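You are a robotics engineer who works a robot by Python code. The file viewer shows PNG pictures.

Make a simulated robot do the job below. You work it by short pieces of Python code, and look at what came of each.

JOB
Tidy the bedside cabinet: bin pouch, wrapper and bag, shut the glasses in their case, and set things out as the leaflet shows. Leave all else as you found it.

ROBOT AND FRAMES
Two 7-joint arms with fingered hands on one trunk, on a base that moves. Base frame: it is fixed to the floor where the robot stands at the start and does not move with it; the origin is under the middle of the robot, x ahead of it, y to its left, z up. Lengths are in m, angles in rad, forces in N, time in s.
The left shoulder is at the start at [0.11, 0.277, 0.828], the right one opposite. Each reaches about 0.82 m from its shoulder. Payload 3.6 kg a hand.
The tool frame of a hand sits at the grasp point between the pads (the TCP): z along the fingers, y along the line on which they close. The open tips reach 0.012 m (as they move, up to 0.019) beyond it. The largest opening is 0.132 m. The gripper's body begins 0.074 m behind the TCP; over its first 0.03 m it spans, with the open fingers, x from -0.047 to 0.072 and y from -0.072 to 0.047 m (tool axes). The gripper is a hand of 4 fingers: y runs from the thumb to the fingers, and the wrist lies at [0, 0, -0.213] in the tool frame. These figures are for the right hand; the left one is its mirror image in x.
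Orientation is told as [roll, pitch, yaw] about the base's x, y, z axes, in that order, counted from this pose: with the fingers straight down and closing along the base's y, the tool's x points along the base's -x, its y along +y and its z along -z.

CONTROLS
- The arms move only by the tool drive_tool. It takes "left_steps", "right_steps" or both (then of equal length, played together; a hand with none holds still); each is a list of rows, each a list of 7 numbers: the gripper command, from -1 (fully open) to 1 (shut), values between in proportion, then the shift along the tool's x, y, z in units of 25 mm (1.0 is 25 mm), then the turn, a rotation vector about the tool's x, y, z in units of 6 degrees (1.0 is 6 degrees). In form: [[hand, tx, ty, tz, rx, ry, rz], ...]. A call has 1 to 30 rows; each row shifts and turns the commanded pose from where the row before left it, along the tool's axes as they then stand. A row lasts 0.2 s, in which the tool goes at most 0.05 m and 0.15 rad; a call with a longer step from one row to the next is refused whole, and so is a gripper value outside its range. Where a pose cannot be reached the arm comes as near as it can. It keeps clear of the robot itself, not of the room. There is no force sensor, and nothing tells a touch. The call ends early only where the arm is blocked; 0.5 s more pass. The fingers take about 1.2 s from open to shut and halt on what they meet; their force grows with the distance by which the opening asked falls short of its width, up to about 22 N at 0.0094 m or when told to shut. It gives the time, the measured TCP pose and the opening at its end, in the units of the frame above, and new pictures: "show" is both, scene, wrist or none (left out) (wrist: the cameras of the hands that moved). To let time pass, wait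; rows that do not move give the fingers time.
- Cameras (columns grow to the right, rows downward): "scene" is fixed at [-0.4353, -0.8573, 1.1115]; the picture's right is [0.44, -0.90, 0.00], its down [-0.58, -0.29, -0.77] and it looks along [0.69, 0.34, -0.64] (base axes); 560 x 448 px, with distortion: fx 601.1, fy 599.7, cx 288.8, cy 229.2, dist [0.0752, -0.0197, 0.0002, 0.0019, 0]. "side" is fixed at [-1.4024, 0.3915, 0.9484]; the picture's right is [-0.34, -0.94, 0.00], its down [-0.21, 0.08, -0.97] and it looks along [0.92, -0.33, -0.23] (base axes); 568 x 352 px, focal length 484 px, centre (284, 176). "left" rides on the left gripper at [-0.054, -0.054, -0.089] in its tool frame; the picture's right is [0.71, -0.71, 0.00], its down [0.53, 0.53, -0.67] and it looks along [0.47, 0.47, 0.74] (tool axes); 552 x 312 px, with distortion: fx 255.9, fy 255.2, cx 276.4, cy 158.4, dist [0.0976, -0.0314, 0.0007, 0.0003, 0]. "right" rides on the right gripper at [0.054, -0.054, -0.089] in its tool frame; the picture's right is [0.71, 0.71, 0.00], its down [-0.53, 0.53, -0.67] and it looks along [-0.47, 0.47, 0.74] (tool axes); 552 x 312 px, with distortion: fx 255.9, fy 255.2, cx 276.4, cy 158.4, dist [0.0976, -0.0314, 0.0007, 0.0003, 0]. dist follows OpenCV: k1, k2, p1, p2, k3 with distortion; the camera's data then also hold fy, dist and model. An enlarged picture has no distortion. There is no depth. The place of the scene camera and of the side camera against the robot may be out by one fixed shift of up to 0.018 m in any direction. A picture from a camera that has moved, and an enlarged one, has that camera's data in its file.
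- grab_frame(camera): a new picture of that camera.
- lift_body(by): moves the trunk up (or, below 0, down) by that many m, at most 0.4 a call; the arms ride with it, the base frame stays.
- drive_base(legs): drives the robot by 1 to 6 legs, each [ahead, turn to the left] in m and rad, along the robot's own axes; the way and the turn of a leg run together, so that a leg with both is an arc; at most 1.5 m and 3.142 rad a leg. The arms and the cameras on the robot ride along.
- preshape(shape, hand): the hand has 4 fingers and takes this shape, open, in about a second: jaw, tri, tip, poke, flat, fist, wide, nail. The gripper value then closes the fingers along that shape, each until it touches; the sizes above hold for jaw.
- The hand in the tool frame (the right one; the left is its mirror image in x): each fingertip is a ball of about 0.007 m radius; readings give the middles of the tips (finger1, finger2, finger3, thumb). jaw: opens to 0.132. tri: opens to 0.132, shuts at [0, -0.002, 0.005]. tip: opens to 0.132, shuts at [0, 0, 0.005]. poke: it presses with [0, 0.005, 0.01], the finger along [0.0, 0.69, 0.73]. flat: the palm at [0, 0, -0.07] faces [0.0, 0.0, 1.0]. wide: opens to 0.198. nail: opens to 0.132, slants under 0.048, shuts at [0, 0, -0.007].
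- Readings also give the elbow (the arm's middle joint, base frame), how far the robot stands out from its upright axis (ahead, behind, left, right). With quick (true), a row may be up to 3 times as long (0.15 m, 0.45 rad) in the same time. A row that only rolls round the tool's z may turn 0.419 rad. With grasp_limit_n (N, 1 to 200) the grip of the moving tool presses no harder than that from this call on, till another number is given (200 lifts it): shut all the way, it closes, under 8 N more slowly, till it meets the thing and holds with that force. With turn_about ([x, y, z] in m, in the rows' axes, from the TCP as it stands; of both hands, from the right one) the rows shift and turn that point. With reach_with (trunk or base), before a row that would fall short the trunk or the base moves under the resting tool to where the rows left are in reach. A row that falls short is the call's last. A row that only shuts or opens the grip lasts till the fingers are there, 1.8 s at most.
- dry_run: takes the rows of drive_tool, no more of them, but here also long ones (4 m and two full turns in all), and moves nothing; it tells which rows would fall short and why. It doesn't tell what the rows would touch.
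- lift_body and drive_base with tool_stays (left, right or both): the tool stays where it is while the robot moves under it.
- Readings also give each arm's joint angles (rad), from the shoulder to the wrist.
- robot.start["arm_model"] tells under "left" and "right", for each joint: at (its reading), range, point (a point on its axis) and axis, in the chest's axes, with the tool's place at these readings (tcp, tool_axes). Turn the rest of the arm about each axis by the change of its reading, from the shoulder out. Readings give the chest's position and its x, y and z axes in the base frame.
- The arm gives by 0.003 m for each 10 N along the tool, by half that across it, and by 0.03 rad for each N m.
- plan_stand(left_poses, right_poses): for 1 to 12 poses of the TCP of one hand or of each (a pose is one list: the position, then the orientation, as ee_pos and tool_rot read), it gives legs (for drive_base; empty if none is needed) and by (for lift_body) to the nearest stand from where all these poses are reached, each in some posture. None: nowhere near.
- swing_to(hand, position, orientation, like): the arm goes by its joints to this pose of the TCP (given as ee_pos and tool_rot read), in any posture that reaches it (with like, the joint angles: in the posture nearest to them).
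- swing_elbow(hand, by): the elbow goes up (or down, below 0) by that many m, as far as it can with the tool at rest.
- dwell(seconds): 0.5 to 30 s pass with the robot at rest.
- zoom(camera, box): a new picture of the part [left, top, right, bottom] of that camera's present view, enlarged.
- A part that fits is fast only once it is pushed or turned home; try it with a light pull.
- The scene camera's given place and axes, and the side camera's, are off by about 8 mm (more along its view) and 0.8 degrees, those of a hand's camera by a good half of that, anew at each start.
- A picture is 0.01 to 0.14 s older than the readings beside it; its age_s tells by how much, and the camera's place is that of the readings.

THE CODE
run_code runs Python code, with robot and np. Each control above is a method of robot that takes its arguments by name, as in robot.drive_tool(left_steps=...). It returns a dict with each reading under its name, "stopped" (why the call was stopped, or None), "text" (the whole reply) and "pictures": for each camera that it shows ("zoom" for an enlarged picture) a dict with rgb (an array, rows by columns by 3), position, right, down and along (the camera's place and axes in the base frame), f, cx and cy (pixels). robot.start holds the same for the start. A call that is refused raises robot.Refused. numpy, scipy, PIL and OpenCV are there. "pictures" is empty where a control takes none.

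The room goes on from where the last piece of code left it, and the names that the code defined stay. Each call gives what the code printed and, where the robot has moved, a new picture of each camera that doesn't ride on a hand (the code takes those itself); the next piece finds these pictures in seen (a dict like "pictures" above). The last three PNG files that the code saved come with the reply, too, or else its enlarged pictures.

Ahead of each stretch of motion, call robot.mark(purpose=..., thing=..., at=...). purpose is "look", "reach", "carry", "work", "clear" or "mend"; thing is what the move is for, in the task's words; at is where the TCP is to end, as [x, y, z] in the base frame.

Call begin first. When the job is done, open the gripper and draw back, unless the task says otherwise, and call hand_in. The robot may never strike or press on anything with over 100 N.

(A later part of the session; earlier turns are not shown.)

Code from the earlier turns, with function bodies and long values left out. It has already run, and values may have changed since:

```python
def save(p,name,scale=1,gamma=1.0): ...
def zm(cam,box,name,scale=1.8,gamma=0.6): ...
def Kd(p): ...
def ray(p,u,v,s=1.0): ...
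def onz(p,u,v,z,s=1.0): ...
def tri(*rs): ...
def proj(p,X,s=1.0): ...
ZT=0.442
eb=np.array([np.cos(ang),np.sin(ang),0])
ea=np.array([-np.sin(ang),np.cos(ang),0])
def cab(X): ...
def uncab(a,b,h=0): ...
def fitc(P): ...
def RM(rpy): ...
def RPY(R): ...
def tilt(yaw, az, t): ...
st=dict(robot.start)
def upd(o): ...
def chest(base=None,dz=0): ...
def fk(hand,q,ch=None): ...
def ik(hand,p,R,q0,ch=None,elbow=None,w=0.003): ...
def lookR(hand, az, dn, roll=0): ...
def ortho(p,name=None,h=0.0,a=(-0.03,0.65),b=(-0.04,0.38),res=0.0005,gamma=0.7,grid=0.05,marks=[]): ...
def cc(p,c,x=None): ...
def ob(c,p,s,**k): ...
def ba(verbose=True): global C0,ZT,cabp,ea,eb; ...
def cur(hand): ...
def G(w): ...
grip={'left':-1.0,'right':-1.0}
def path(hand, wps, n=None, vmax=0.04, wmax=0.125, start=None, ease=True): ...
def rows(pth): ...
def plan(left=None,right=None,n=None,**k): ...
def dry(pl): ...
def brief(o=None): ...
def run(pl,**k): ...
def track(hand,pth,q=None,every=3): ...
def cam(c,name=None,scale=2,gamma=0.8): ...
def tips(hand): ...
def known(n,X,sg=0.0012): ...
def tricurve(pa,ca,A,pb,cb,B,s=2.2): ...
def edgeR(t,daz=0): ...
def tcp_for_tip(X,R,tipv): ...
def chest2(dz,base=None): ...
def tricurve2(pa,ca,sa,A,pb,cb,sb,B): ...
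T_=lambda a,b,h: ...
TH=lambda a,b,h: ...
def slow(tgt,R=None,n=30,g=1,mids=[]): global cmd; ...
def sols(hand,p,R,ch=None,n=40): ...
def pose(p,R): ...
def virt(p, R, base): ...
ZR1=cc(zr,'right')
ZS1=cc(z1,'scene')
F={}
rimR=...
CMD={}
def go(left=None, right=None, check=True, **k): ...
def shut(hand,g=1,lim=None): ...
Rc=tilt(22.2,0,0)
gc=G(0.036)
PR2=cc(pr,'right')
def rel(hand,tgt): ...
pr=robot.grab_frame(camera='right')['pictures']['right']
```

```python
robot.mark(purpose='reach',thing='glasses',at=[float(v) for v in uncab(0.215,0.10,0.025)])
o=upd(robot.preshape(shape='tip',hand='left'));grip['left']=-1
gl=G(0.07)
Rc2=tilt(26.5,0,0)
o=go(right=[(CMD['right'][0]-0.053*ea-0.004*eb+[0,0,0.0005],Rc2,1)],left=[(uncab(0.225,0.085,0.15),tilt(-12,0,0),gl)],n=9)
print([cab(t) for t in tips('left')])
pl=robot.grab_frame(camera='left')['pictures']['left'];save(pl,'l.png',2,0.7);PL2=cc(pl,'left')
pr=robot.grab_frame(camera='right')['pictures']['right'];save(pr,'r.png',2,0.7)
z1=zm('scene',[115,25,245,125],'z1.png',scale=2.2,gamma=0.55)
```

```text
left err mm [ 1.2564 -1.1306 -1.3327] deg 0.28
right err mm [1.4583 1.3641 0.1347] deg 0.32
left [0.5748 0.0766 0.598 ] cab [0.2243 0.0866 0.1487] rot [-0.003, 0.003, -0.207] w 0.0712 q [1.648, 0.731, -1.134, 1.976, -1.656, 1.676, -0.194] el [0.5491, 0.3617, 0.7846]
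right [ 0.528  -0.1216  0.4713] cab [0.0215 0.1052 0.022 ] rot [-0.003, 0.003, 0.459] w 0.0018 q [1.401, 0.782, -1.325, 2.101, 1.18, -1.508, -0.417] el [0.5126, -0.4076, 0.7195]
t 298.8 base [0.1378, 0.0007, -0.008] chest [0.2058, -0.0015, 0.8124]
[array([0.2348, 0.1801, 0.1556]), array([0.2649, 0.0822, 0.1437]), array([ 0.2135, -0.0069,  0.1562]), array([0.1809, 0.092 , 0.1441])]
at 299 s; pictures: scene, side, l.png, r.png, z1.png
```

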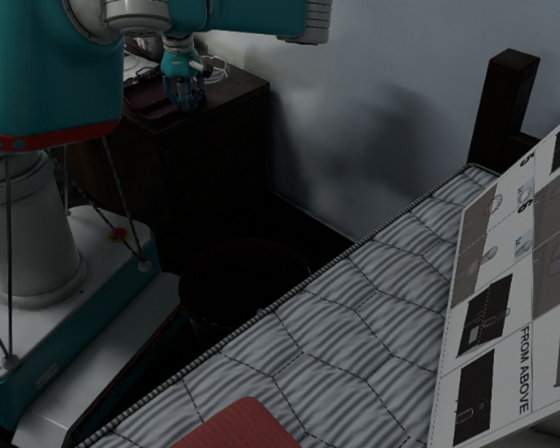

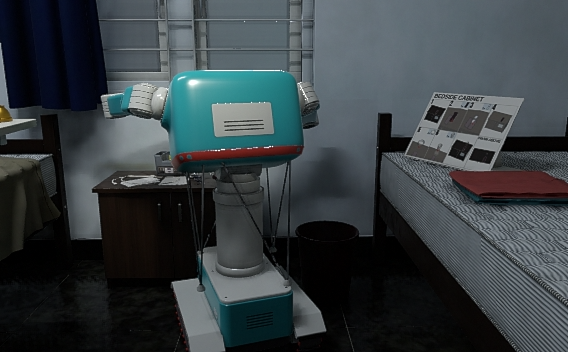

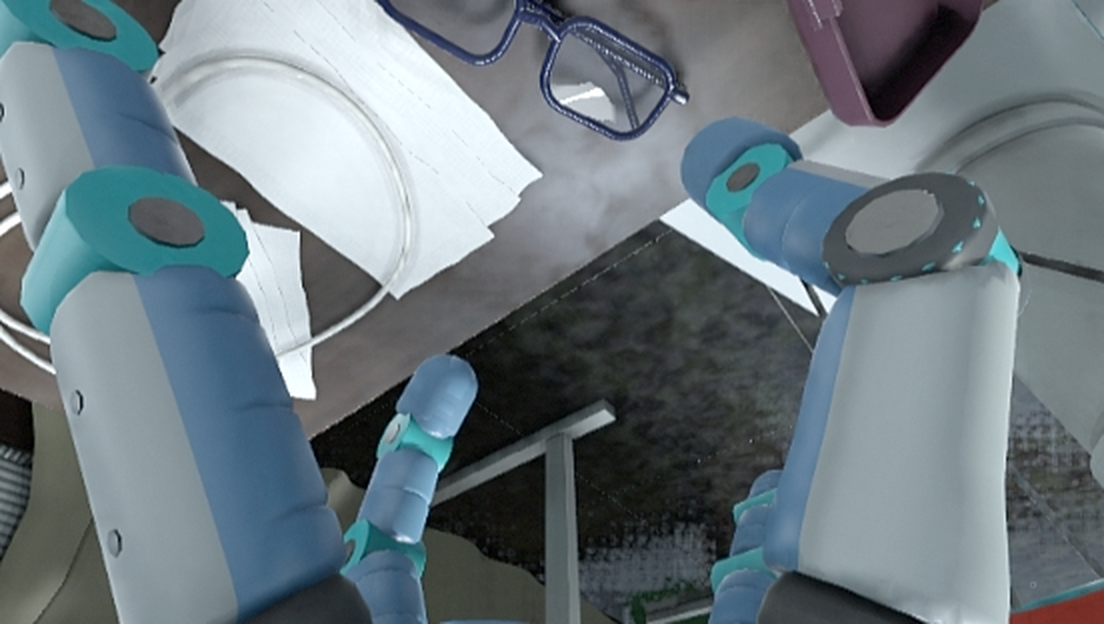

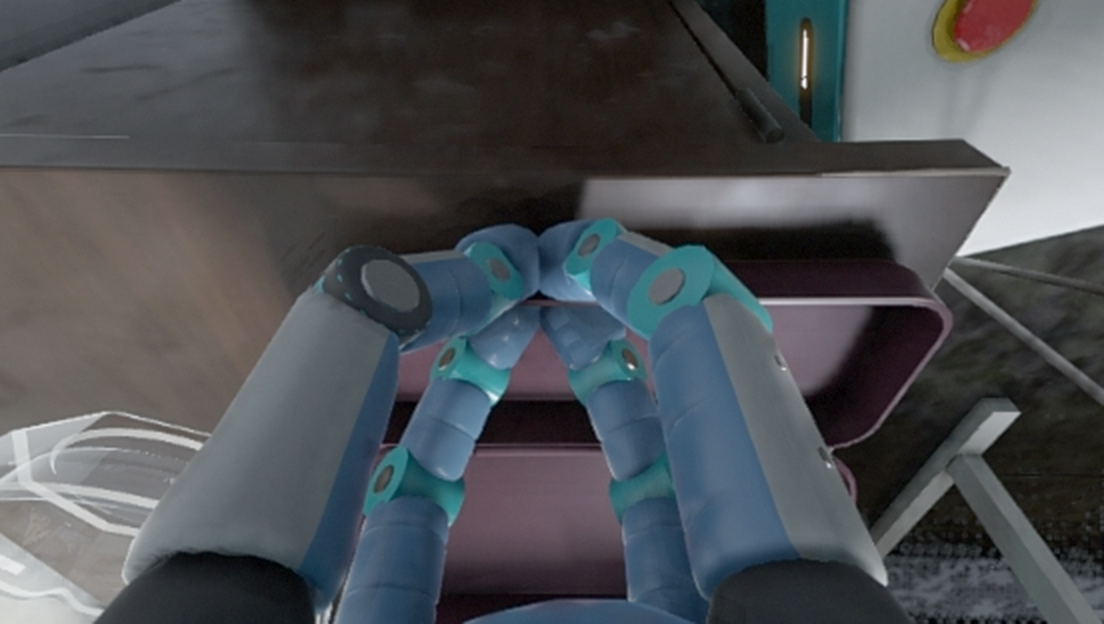

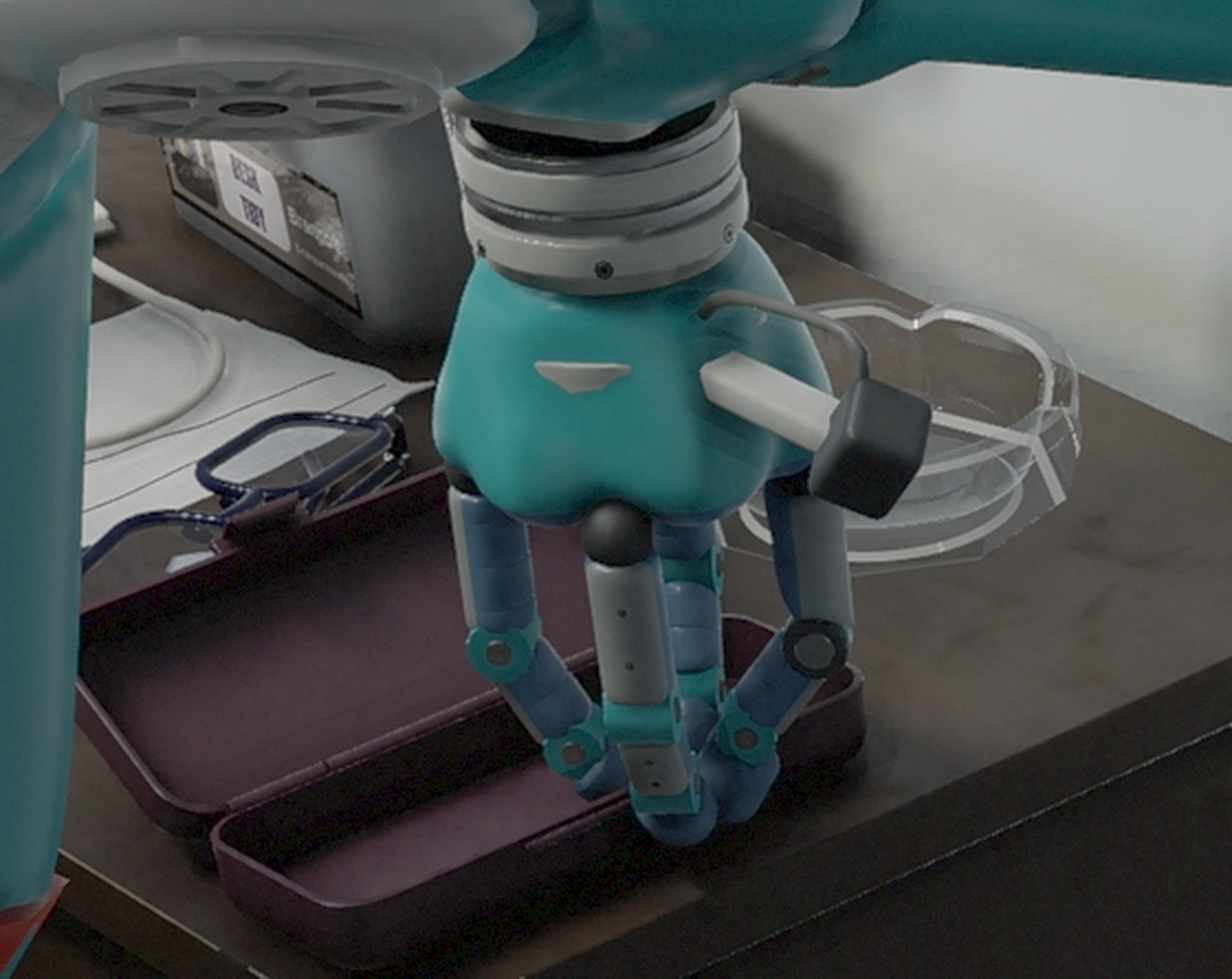

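```python
zl=zm('left',[180,0,360,85],'zl.png',scale=2.6,gamma=0.8);ZL=cc(zl,'left')
zs=zm('scene',[118,58,172,94],'zs.png',scale=2.4,gamma=0.5);ZS=cc(zs,'scene')
ortho(PL2,'o.png',h=0.02,a=(0.12,0.30),b=(0.0,0.2),res=0.0002,grid=0.01)
```

```text
at 299 s; pictures: zl.png, zs.png, o.png
```

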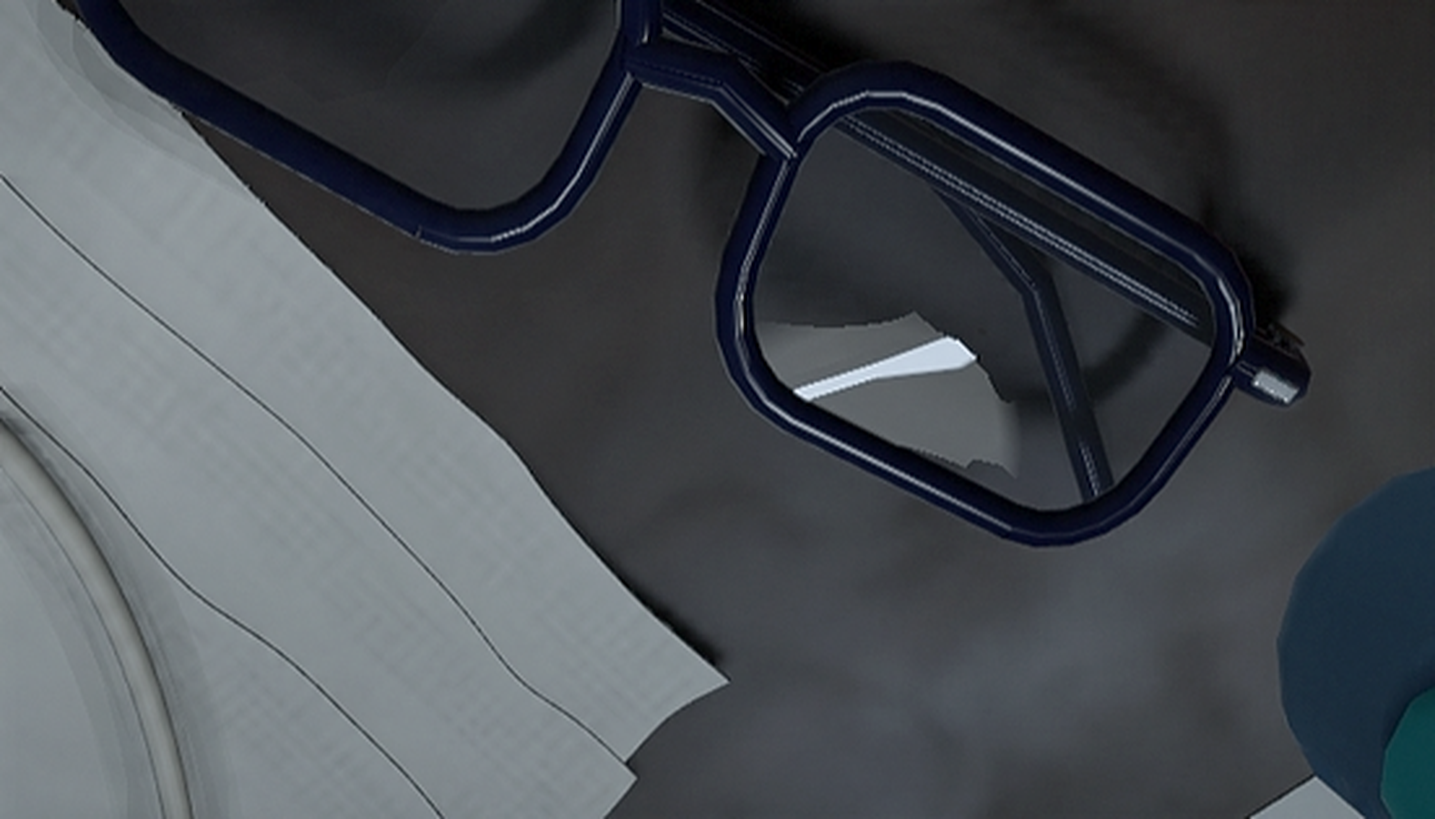

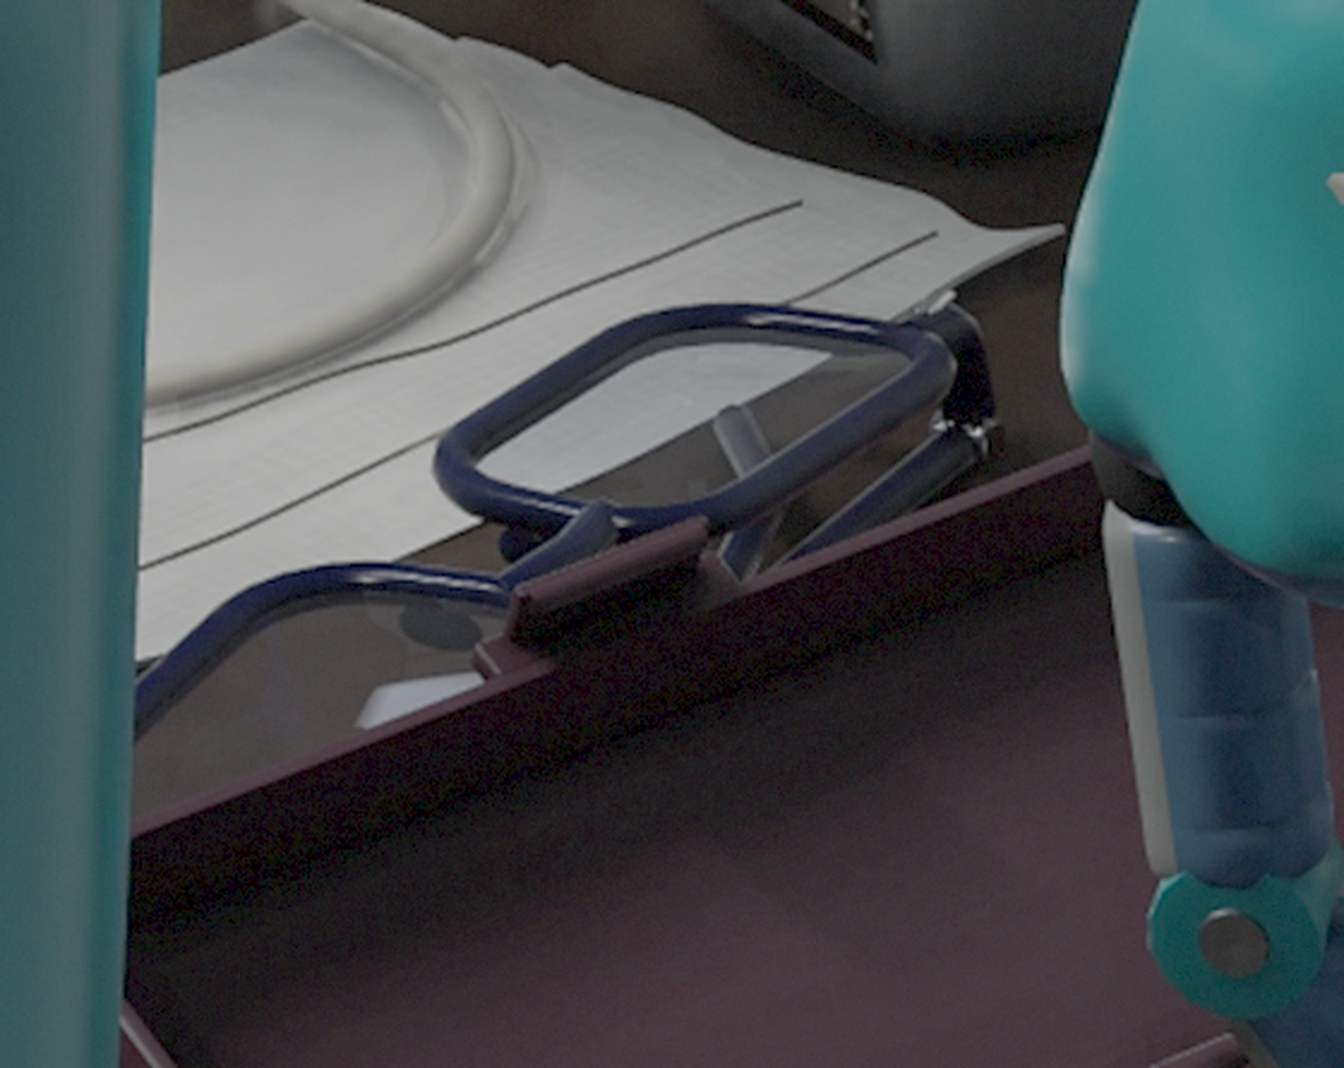

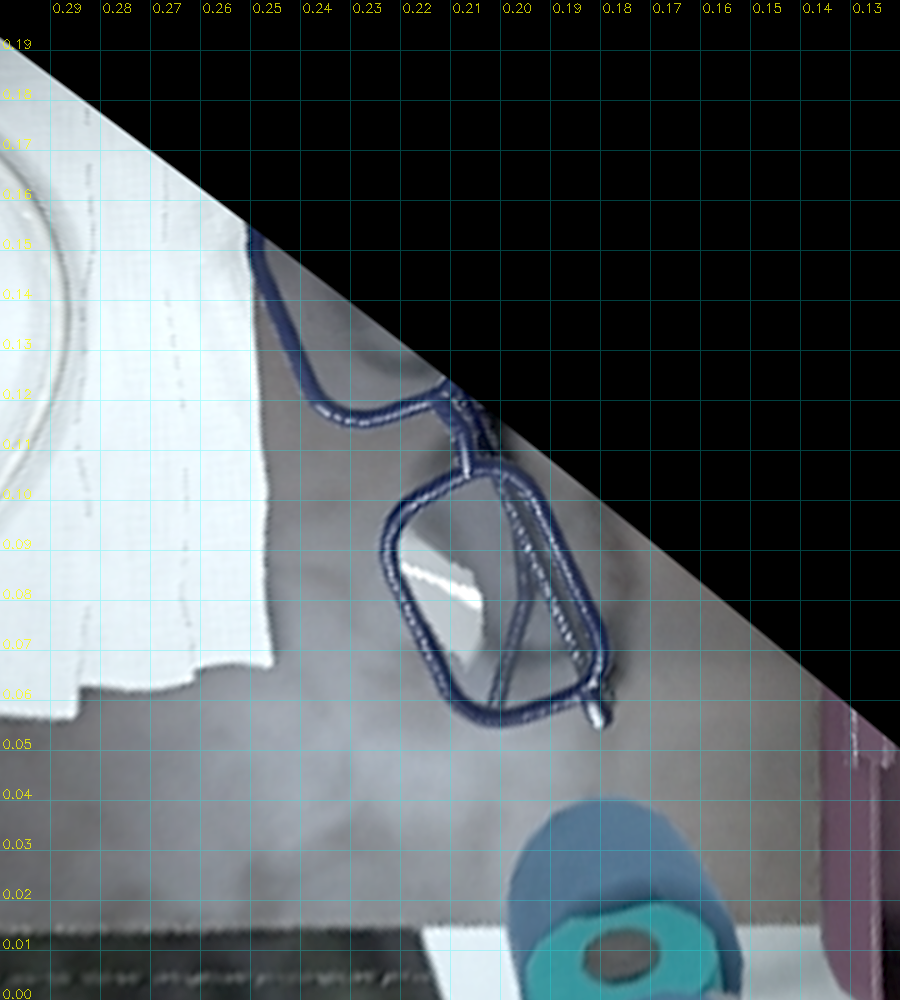

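```python
cl_far=[(95,0),(125,55),(170,90),(300,155),(420,218),(480,235),(540,218),(585,160),(630,60),(640,10)]
cl_near=[(790,135),(760,195),(735,290),(745,365),(780,410),(900,468),(1010,522),(1060,530),(1120,505),(1180,440),(1225,370),(1235,310),(1205,255),(1080,175),(930,88),(880,78),(830,95),(790,135)]
cs_far=[(520,405),(470,440),(455,465),(470,490),(520,505),(580,517)]
cs_far2=[(520,405),(600,350),(650,325),(710,315),(800,322),(900,340),(935,365),(900,405),(800,462),(720,512),(640,522)]
cs_near=[(140,705),(190,650),(240,608),(290,585),(350,577),(430,583),(500,595)]
def dens(c,n=30):
    c=np.array(c,float);return np.concatenate([np.linspace(c[i],c[i+1],n) for i in range(len(c)-1)])
def hit(cam1,pt,cam2,curve,s1,s2,hr=(0.0,0.04)):
    hs=np.linspace(*hr,161);X=np.array([onz(cam1,*pt,ZT+hh,s1) for hh in hs]);uv=proj(cam2,X,s2);D=dens(curve)
    d=np.linalg.norm(uv[:,None]-D[None],axis=2).min(1);out=[]
    for i in range(1,160):
        if d[i]<=d[i-1] and d[i]<d[i+1] and d[i]<8: out.append(np.round(cab(X[i]),4))
    return out
for pt in cs_far+cs_far2[1:3]: print('far',pt,hit(ZS,pt,ZL,cl_far,2.4,2.6))
for pt in cs_near: print('near',pt,hit(ZS,pt,ZL,cl_near,2.4,2.6))
X,e=tri(ray(ZL,722,75,2.6),ray(ZS,598,520,2.4));print('bridge',cab(X),e)
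cr_far=[(675,655),(705,668),(730,692),(770,703),(820,688),(865,675),(883,657)]
for pt in cs_far[:3]+cs_far2[1:6]: print('farR',pt,hit(ZS,pt,ZR1,cr_far,2.4,2.6))
for pt in cl_far[:6]: print('farLR',pt,hit(ZL,pt,ZR1,cr_far,2.6,2.6))
```

```text
far (520, 405) [array([0.2413, 0.1275, 0.0172]), array([0.2233, 0.1172, 0.0267])]
far (470, 440) [array([0.2356, 0.1182, 0.0187]), array([0.2346, 0.1176, 0.0193])]
far (455, 465) []
far (470, 490) [array([0.2383, 0.1187, 0.0125]), array([0.2336, 0.1161, 0.015 ])]
far (520, 505) [array([0.2461, 0.1283, 0.005 ]), array([0.2242, 0.1157, 0.0167])]
far (580, 517) [array([0.2179, 0.1183, 0.0167])]
far (600, 350) [array([0.2482, 0.1412, 0.016 ]), array([0.2135, 0.121 , 0.0342])]
far (650, 325) [array([0.2512, 0.1489, 0.015 ]), array([0.2084, 0.1238, 0.0375])]
near (140, 705) [array([0.2134, 0.0664, 0.0175]), array([0.1986, 0.0585, 0.0255])]
near (190, 650) [array([0.2169, 0.0744, 0.019 ]), array([0.1936, 0.0619, 0.0315])]
near (240, 608) [array([0.2208, 0.0826, 0.019 ]), array([0.1891, 0.0653, 0.036 ])]
near (290, 585) [array([0.2224, 0.0891, 0.0185]), array([0.1846, 0.0682, 0.0388])]
near (350, 577) [array([0.2207, 0.0945, 0.018 ]), array([0.1807, 0.0722, 0.0395])]
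near (430, 583) [array([0.216 , 0.1001, 0.017 ]), array([0.1808, 0.0803, 0.036 ])]
near (500, 595) [array([0.2101, 0.1038, 0.0165]), array([0.1861, 0.0902, 0.0295])]
bridge [0.2073 0.1141 0.0215] [0.0001238405059900162, 0.00012384050599011264]
farR (520, 405) [array([0.2408, 0.1272, 0.0175]), array([0.2399, 0.1267, 0.018 ]), array([0.239 , 0.1261, 0.0185]), array([0.238 , 0.1256, 0.019 ]), array([0.2172, 0.1136, 0.03  ])]
farR (470, 440) [array([0.2389, 0.1201, 0.017 ])]
farR (455, 465) [array([0.2439, 0.1208, 0.0125])]
farR (600, 350) [array([0.2525, 0.1437, 0.0137]), array([0.2501, 0.1423, 0.015 ]), array([0.2491, 0.1417, 0.0155]), array([0.2482, 0.1412, 0.016 ]), array([0.2472, 0.1406, 0.0165])]
farR (650, 325) [array([0.2526, 0.1497, 0.0142])]
farR (710, 315) [array([0.2503, 0.1551, 0.0142])]
farR (800, 322) [array([0.2449, 0.1617, 0.013 ])]
farR (900, 340) [array([0.2406, 0.1699, 0.0098])]
farLR (95, 0) [array([0.2504, 0.1545, 0.0142])]
farLR (125, 55) [array([0.2515, 0.1498, 0.015 ])]
farLR (170, 90) [array([0.2501, 0.1451, 0.016 ])]
farLR (300, 155) [array([0.2444, 0.1336, 0.0165])]
farLR (420, 218) [array([0.2391, 0.1223, 0.0172])]
farLR (480, 235) [array([0.2363, 0.1171, 0.0145]), array([0.2362, 0.1172, 0.015 ])]
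at 299 s; pictures: none, as the robot has not moved
```

```python
Rg=tilt(4.5,0,0);gl=G(0.044)
GC=np.array([0.2094,0.1132])
robot.mark(purpose='reach',thing='glasses',at=[float(v) for v in uncab(*GC,0.02)])
o=go(left=[(rel('left',uncab(0.212,0.094,0.10)),tilt(-3,0,0),gl),(rel('left',uncab(*GC,0.046)),Rg,gl)],vmax=0.022)
print([cab(t) for t in tips('left')])
pl=robot.grab_frame(camera='left')['pictures']['left'];save(pl,'l.png',2,0.7);PL3=cc(pl,'left')
ortho(PL3,'o.png',h=0.018,a=(0.14,0.29),b=(0.03,0.2),res=0.0002,grid=0.01,marks=[cab(t)[:2] for t in tips('left')]+[cab(cur('left')[0])[:2]])
```

```text
left err mm [ 0.6388  0.5979 -1.4653] deg 0.38
left [0.5947 0.0557 0.4952] cab [0.2108 0.1121 0.0459] rot [0.004, -0.004, 0.075] w 0.0431 q [1.513, 0.604, -1.26, 1.787, -1.874, 1.545, -0.002] el [0.5435, 0.3396, 0.7266]
right [ 0.5281 -0.1214  0.4714] cab [0.0218 0.1053 0.0221] rot [-0.003, 0.003, 0.459] w 0.0014 q [1.401, 0.78, -1.325, 2.101, 1.18, -1.508, -0.415] el [0.5126, -0.4076, 0.7195]
t 300.5 base [0.1378, 0.0007, -0.008] chest [0.2058, -0.0015, 0.8124]
[array([0.2482, 0.2   , 0.0552]), array([0.2372, 0.1012, 0.0411]), array([0.1755, 0.0274, 0.0513]), array([0.1831, 0.1232, 0.0408])]
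at 300 s; pictures: scene, side, l.png, o.png
```

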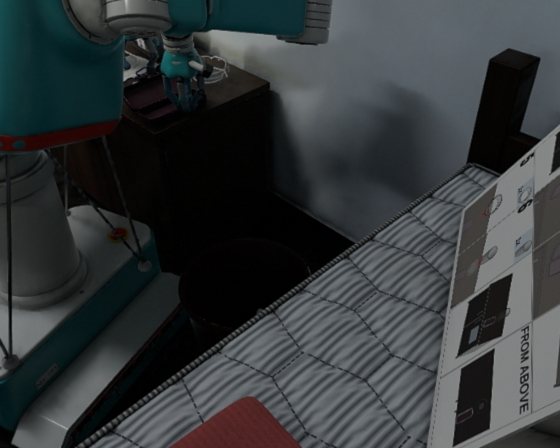

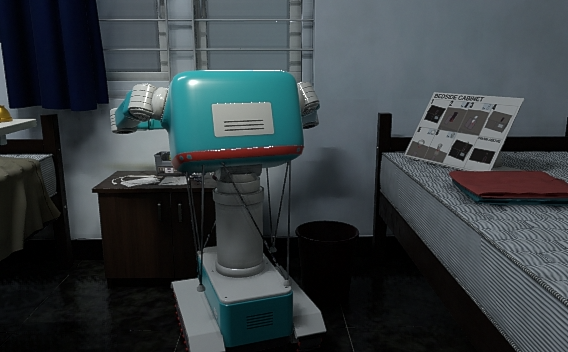

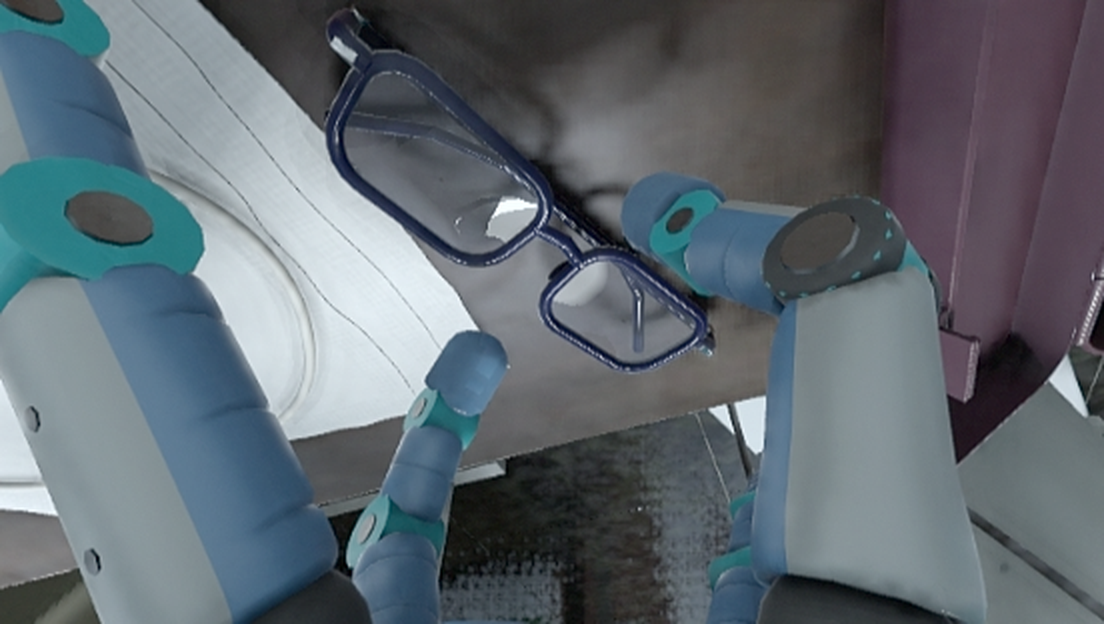

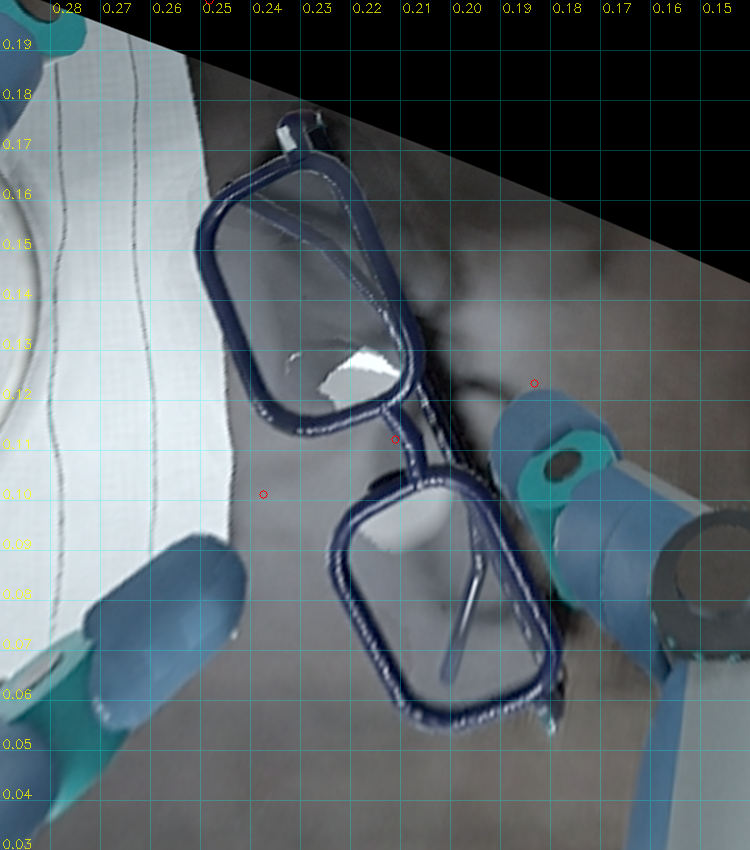

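```python
o=go(left=[(rel('left',uncab(0.2095,0.1108,0.020)),Rg,gl)],vmax=0.008)
print([cab(t) for t in tips('left')])
shut('left',1,5)
print([cab(t) for t in tips('left')])
pl=robot.grab_frame(camera='left')['pictures']['left'];save(pl,'l.png',2,0.7);PL4=cc(pl,'left')
zs=zm('scene',[112,52,178,100],'zs.png',scale=2.2,gamma=0.5)
```

```text
left err mm [ 0.9648 -0.5317 -1.898 ] deg 0.45
left [0.5934 0.0537 0.4689] cab [0.2085 0.1115 0.0196] rot [0.004, -0.004, 0.073] w 0.0441 q [1.478, 0.583, -1.292, 1.758, -1.92, 1.506, -0.01] el [0.5393, 0.3362, 0.7138]
right [ 0.5281 -0.1214  0.4713] cab [0.0218 0.1053 0.022 ] rot [-0.003, 0.003, 0.459] w 0.0014 q [1.401, 0.78, -1.325, 2.101, 1.18, -1.508, -0.415] el [0.5126, -0.4076, 0.7195]
t 302.0 base [0.1378, 0.0007, -0.008] chest [0.2058, -0.0015, 0.8124]
[array([0.2456, 0.2008, 0.0299]), array([0.2351, 0.1   , 0.0143]), array([0.1726, 0.0255, 0.0267]), array([0.1816, 0.1224, 0.0138])]
left w 0.0001 [[-0.0963, 0.0005, -0.0094], [0.0008, 0.0071, 0.0046], [0.0928, -0.0003, -0.0062], [0.0001, -0.002, 0.005]] None [0.2088 0.1116 0.0197]
[array([0.2464, 0.2002, 0.0295]), array([0.215 , 0.1081, 0.0151]), array([0.1726, 0.0261, 0.0255]), array([0.2069, 0.1123, 0.0147])]
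at 304 s; pictures: scene, side, l.png, zs.png
```

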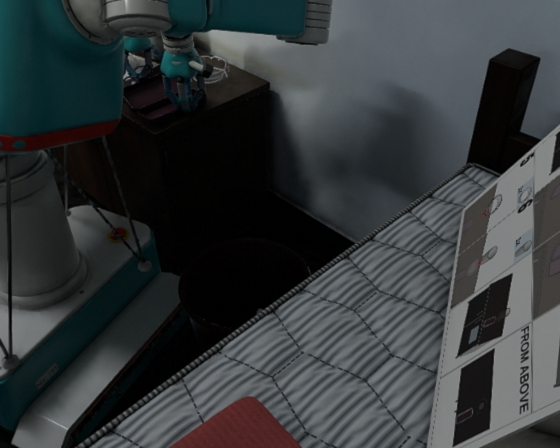

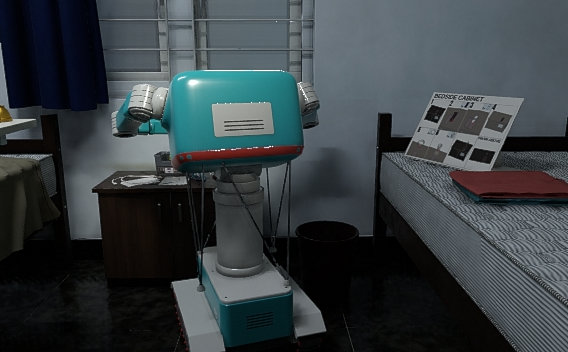

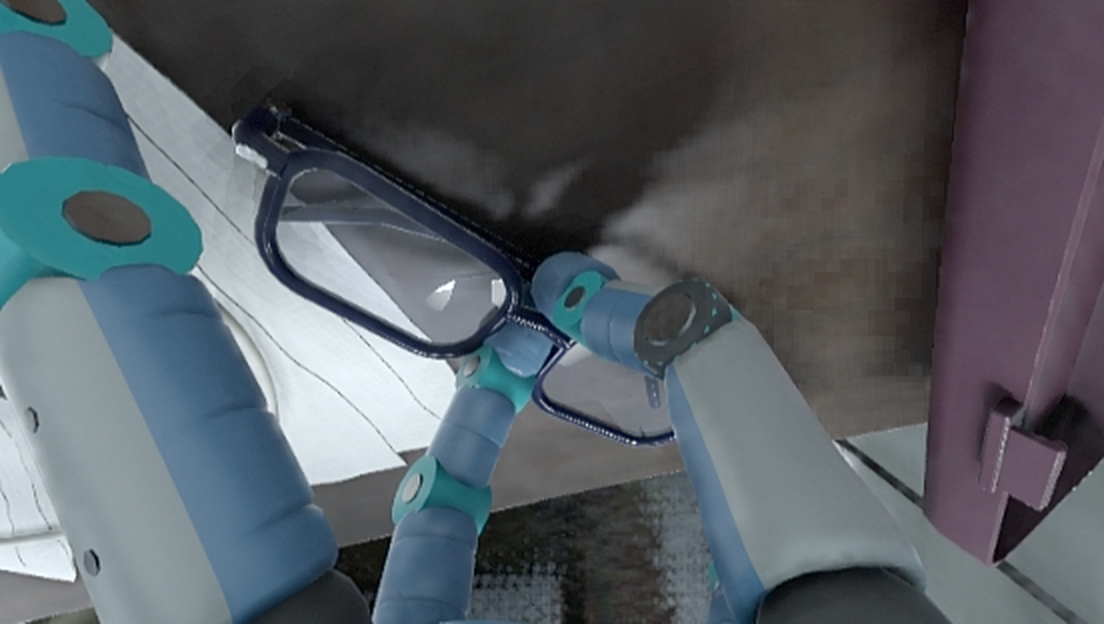

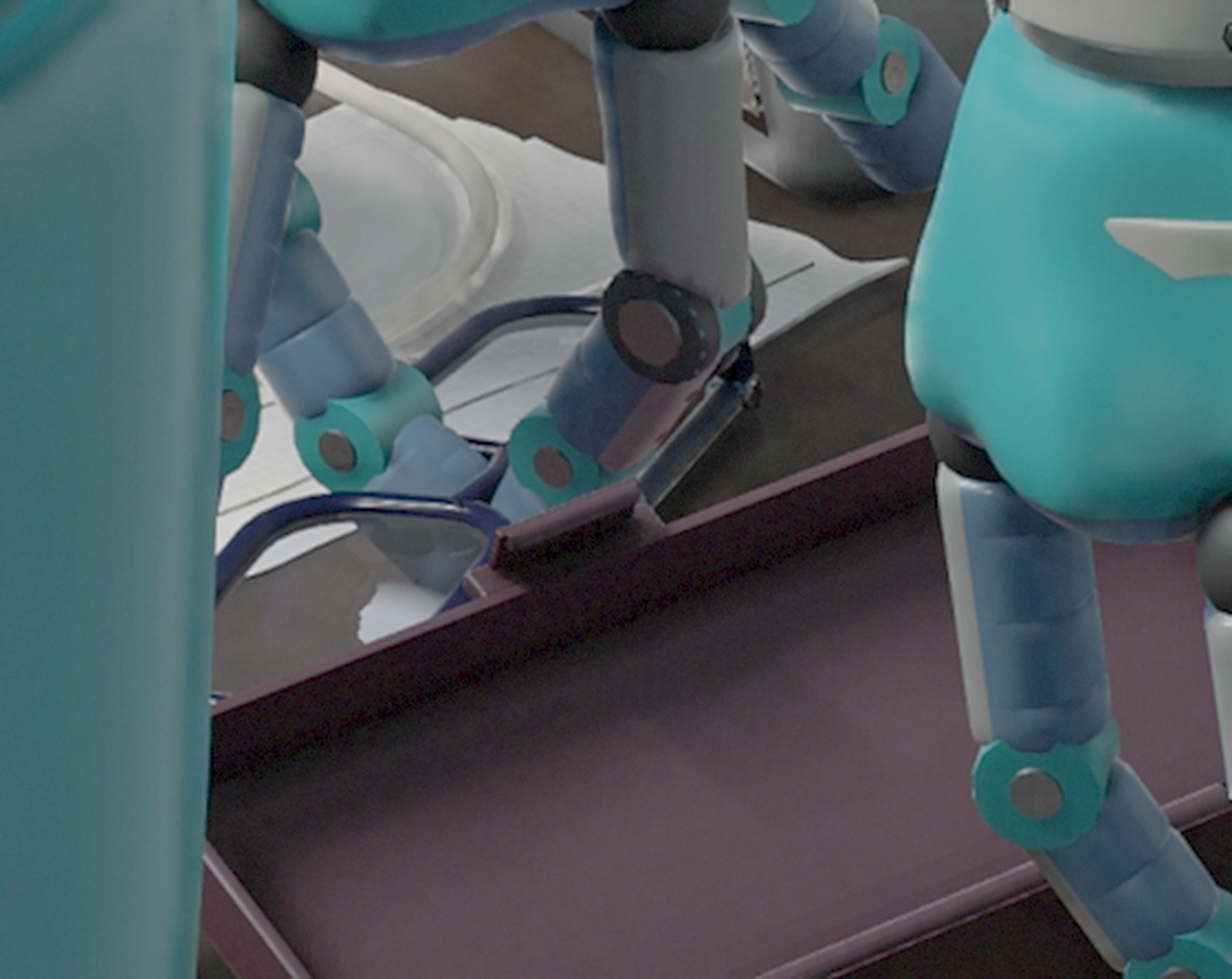

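```python
robot.mark(purpose='carry',thing='glasses',at=[float(v) for v in uncab(0.185,0.087,0.025)])
o=go(left=[(CMD['left'][0]+[0,0,0.028]-0.004*eb,Rg,1)],n=6)
print(st['left_fingertips'])
pl=robot.grab_frame(camera='left')['pictures']['left'];save(pl,'l.png',2,0.7);PL5=cc(pl,'left')
zs=zm('scene',[112,42,178,95],'zs.png',scale=2.2,gamma=0.5);ZS5=cc(zs,'scene')
```

```text
left err mm [-0.2429 -0.7039 -1.398 ] deg 0.45
left [0.5884 0.0548 0.4974] cab [0.208  0.1064 0.0481] rot [0.004, -0.004, 0.073] w 0.0001 q [1.513, 0.604, -1.258, 1.81, -1.876, 1.552, 0.017] el [0.5427, 0.3399, 0.73]
right [ 0.5281 -0.1215  0.4713] cab [0.0217 0.1053 0.022 ] rot [-0.003, 0.003, 0.459] w 0.0014 q [1.401, 0.78, -1.325, 2.101, 1.18, -1.508, -0.417] el [0.5126, -0.4076, 0.7195]
t 305.6 base [0.1378, 0.0007, -0.008] chest [0.2058, -0.0015, 0.8124]
[[-0.0792, 0.0, 0.0017], [0.0006, 0.0053, 0.0036], [0.0787, 0.0006, 0.0021], [0.0001, -0.0012, 0.0049]]
at 306 s; pictures: scene, side, l.png, zs.png
```

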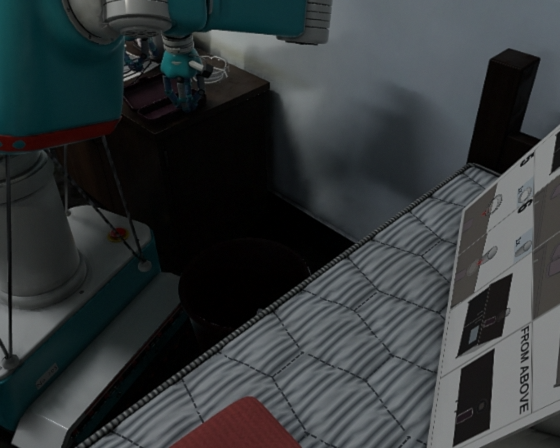

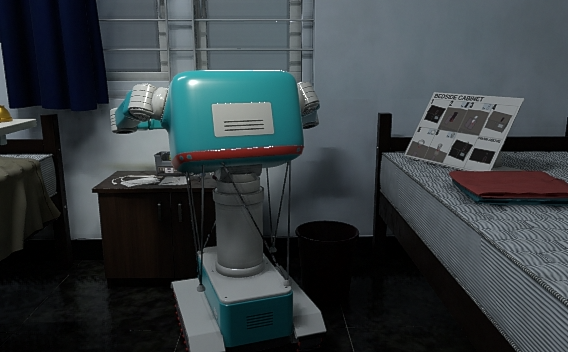

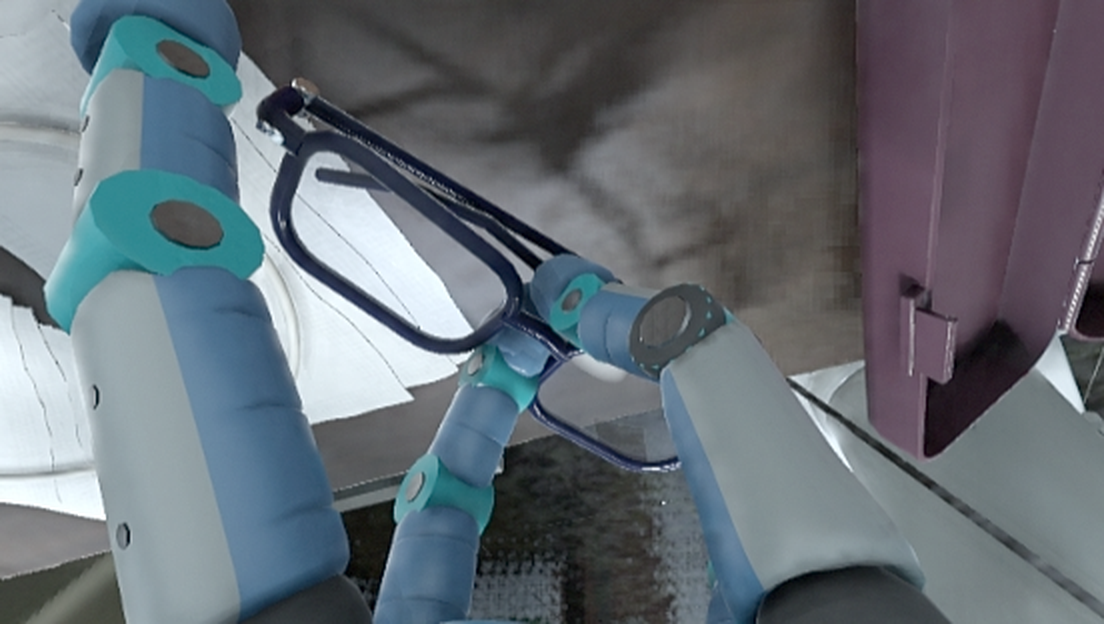

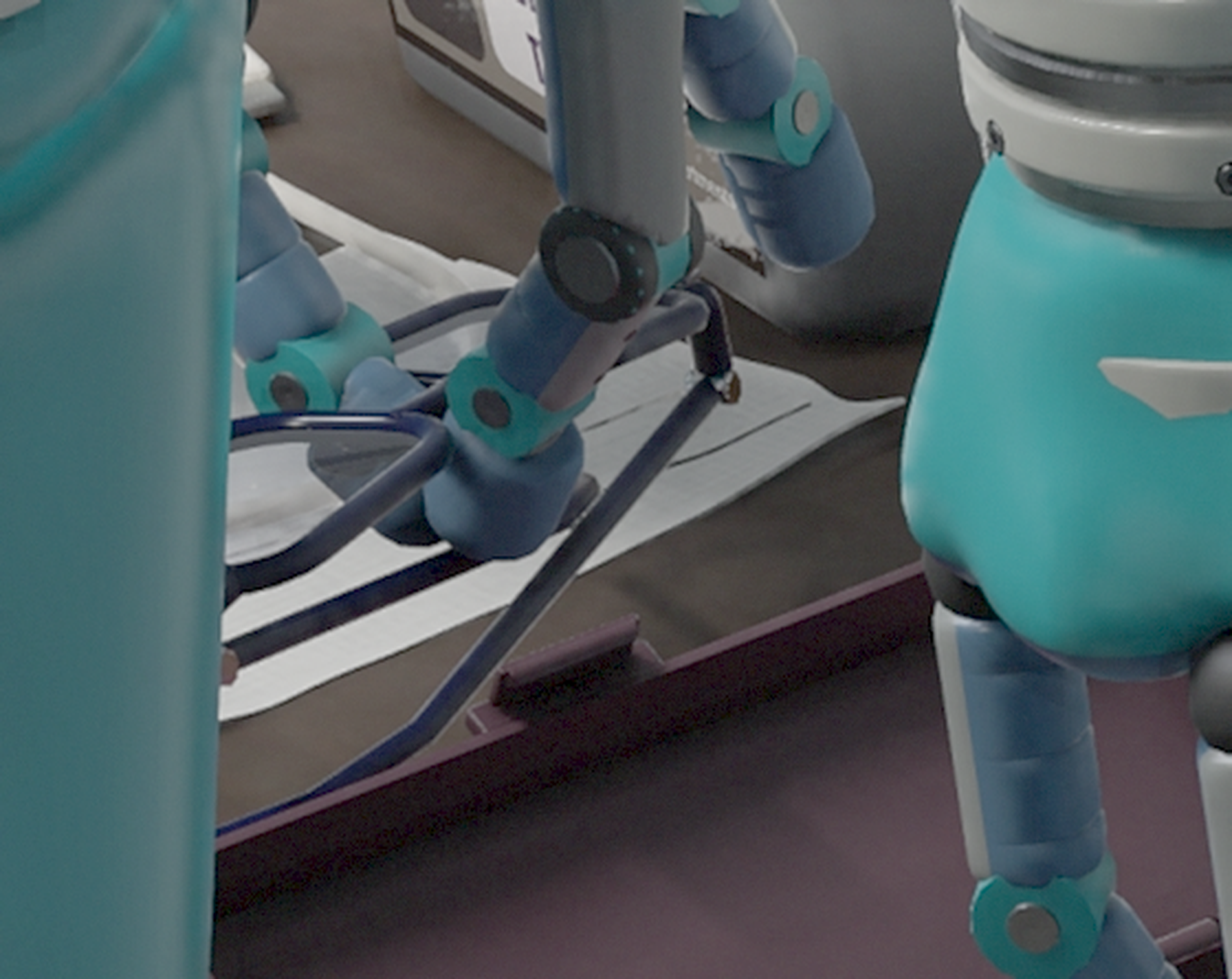

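```python
zd=zm('side',[172,160,212,190],'zd.png',scale=2.2,gamma=0.6);ZD5=cc(zd,'side')
zl=zm('left',[110,20,370,250],'zl.png',scale=2.6,gamma=0.7);ZL5=cc(zl,'left')
zs=zm('scene',[112,60,160,100],'zs2.png',scale=2.0,gamma=0.45)
```

```text
at 306 s; pictures: zd.png, zl.png, zs2.png
```

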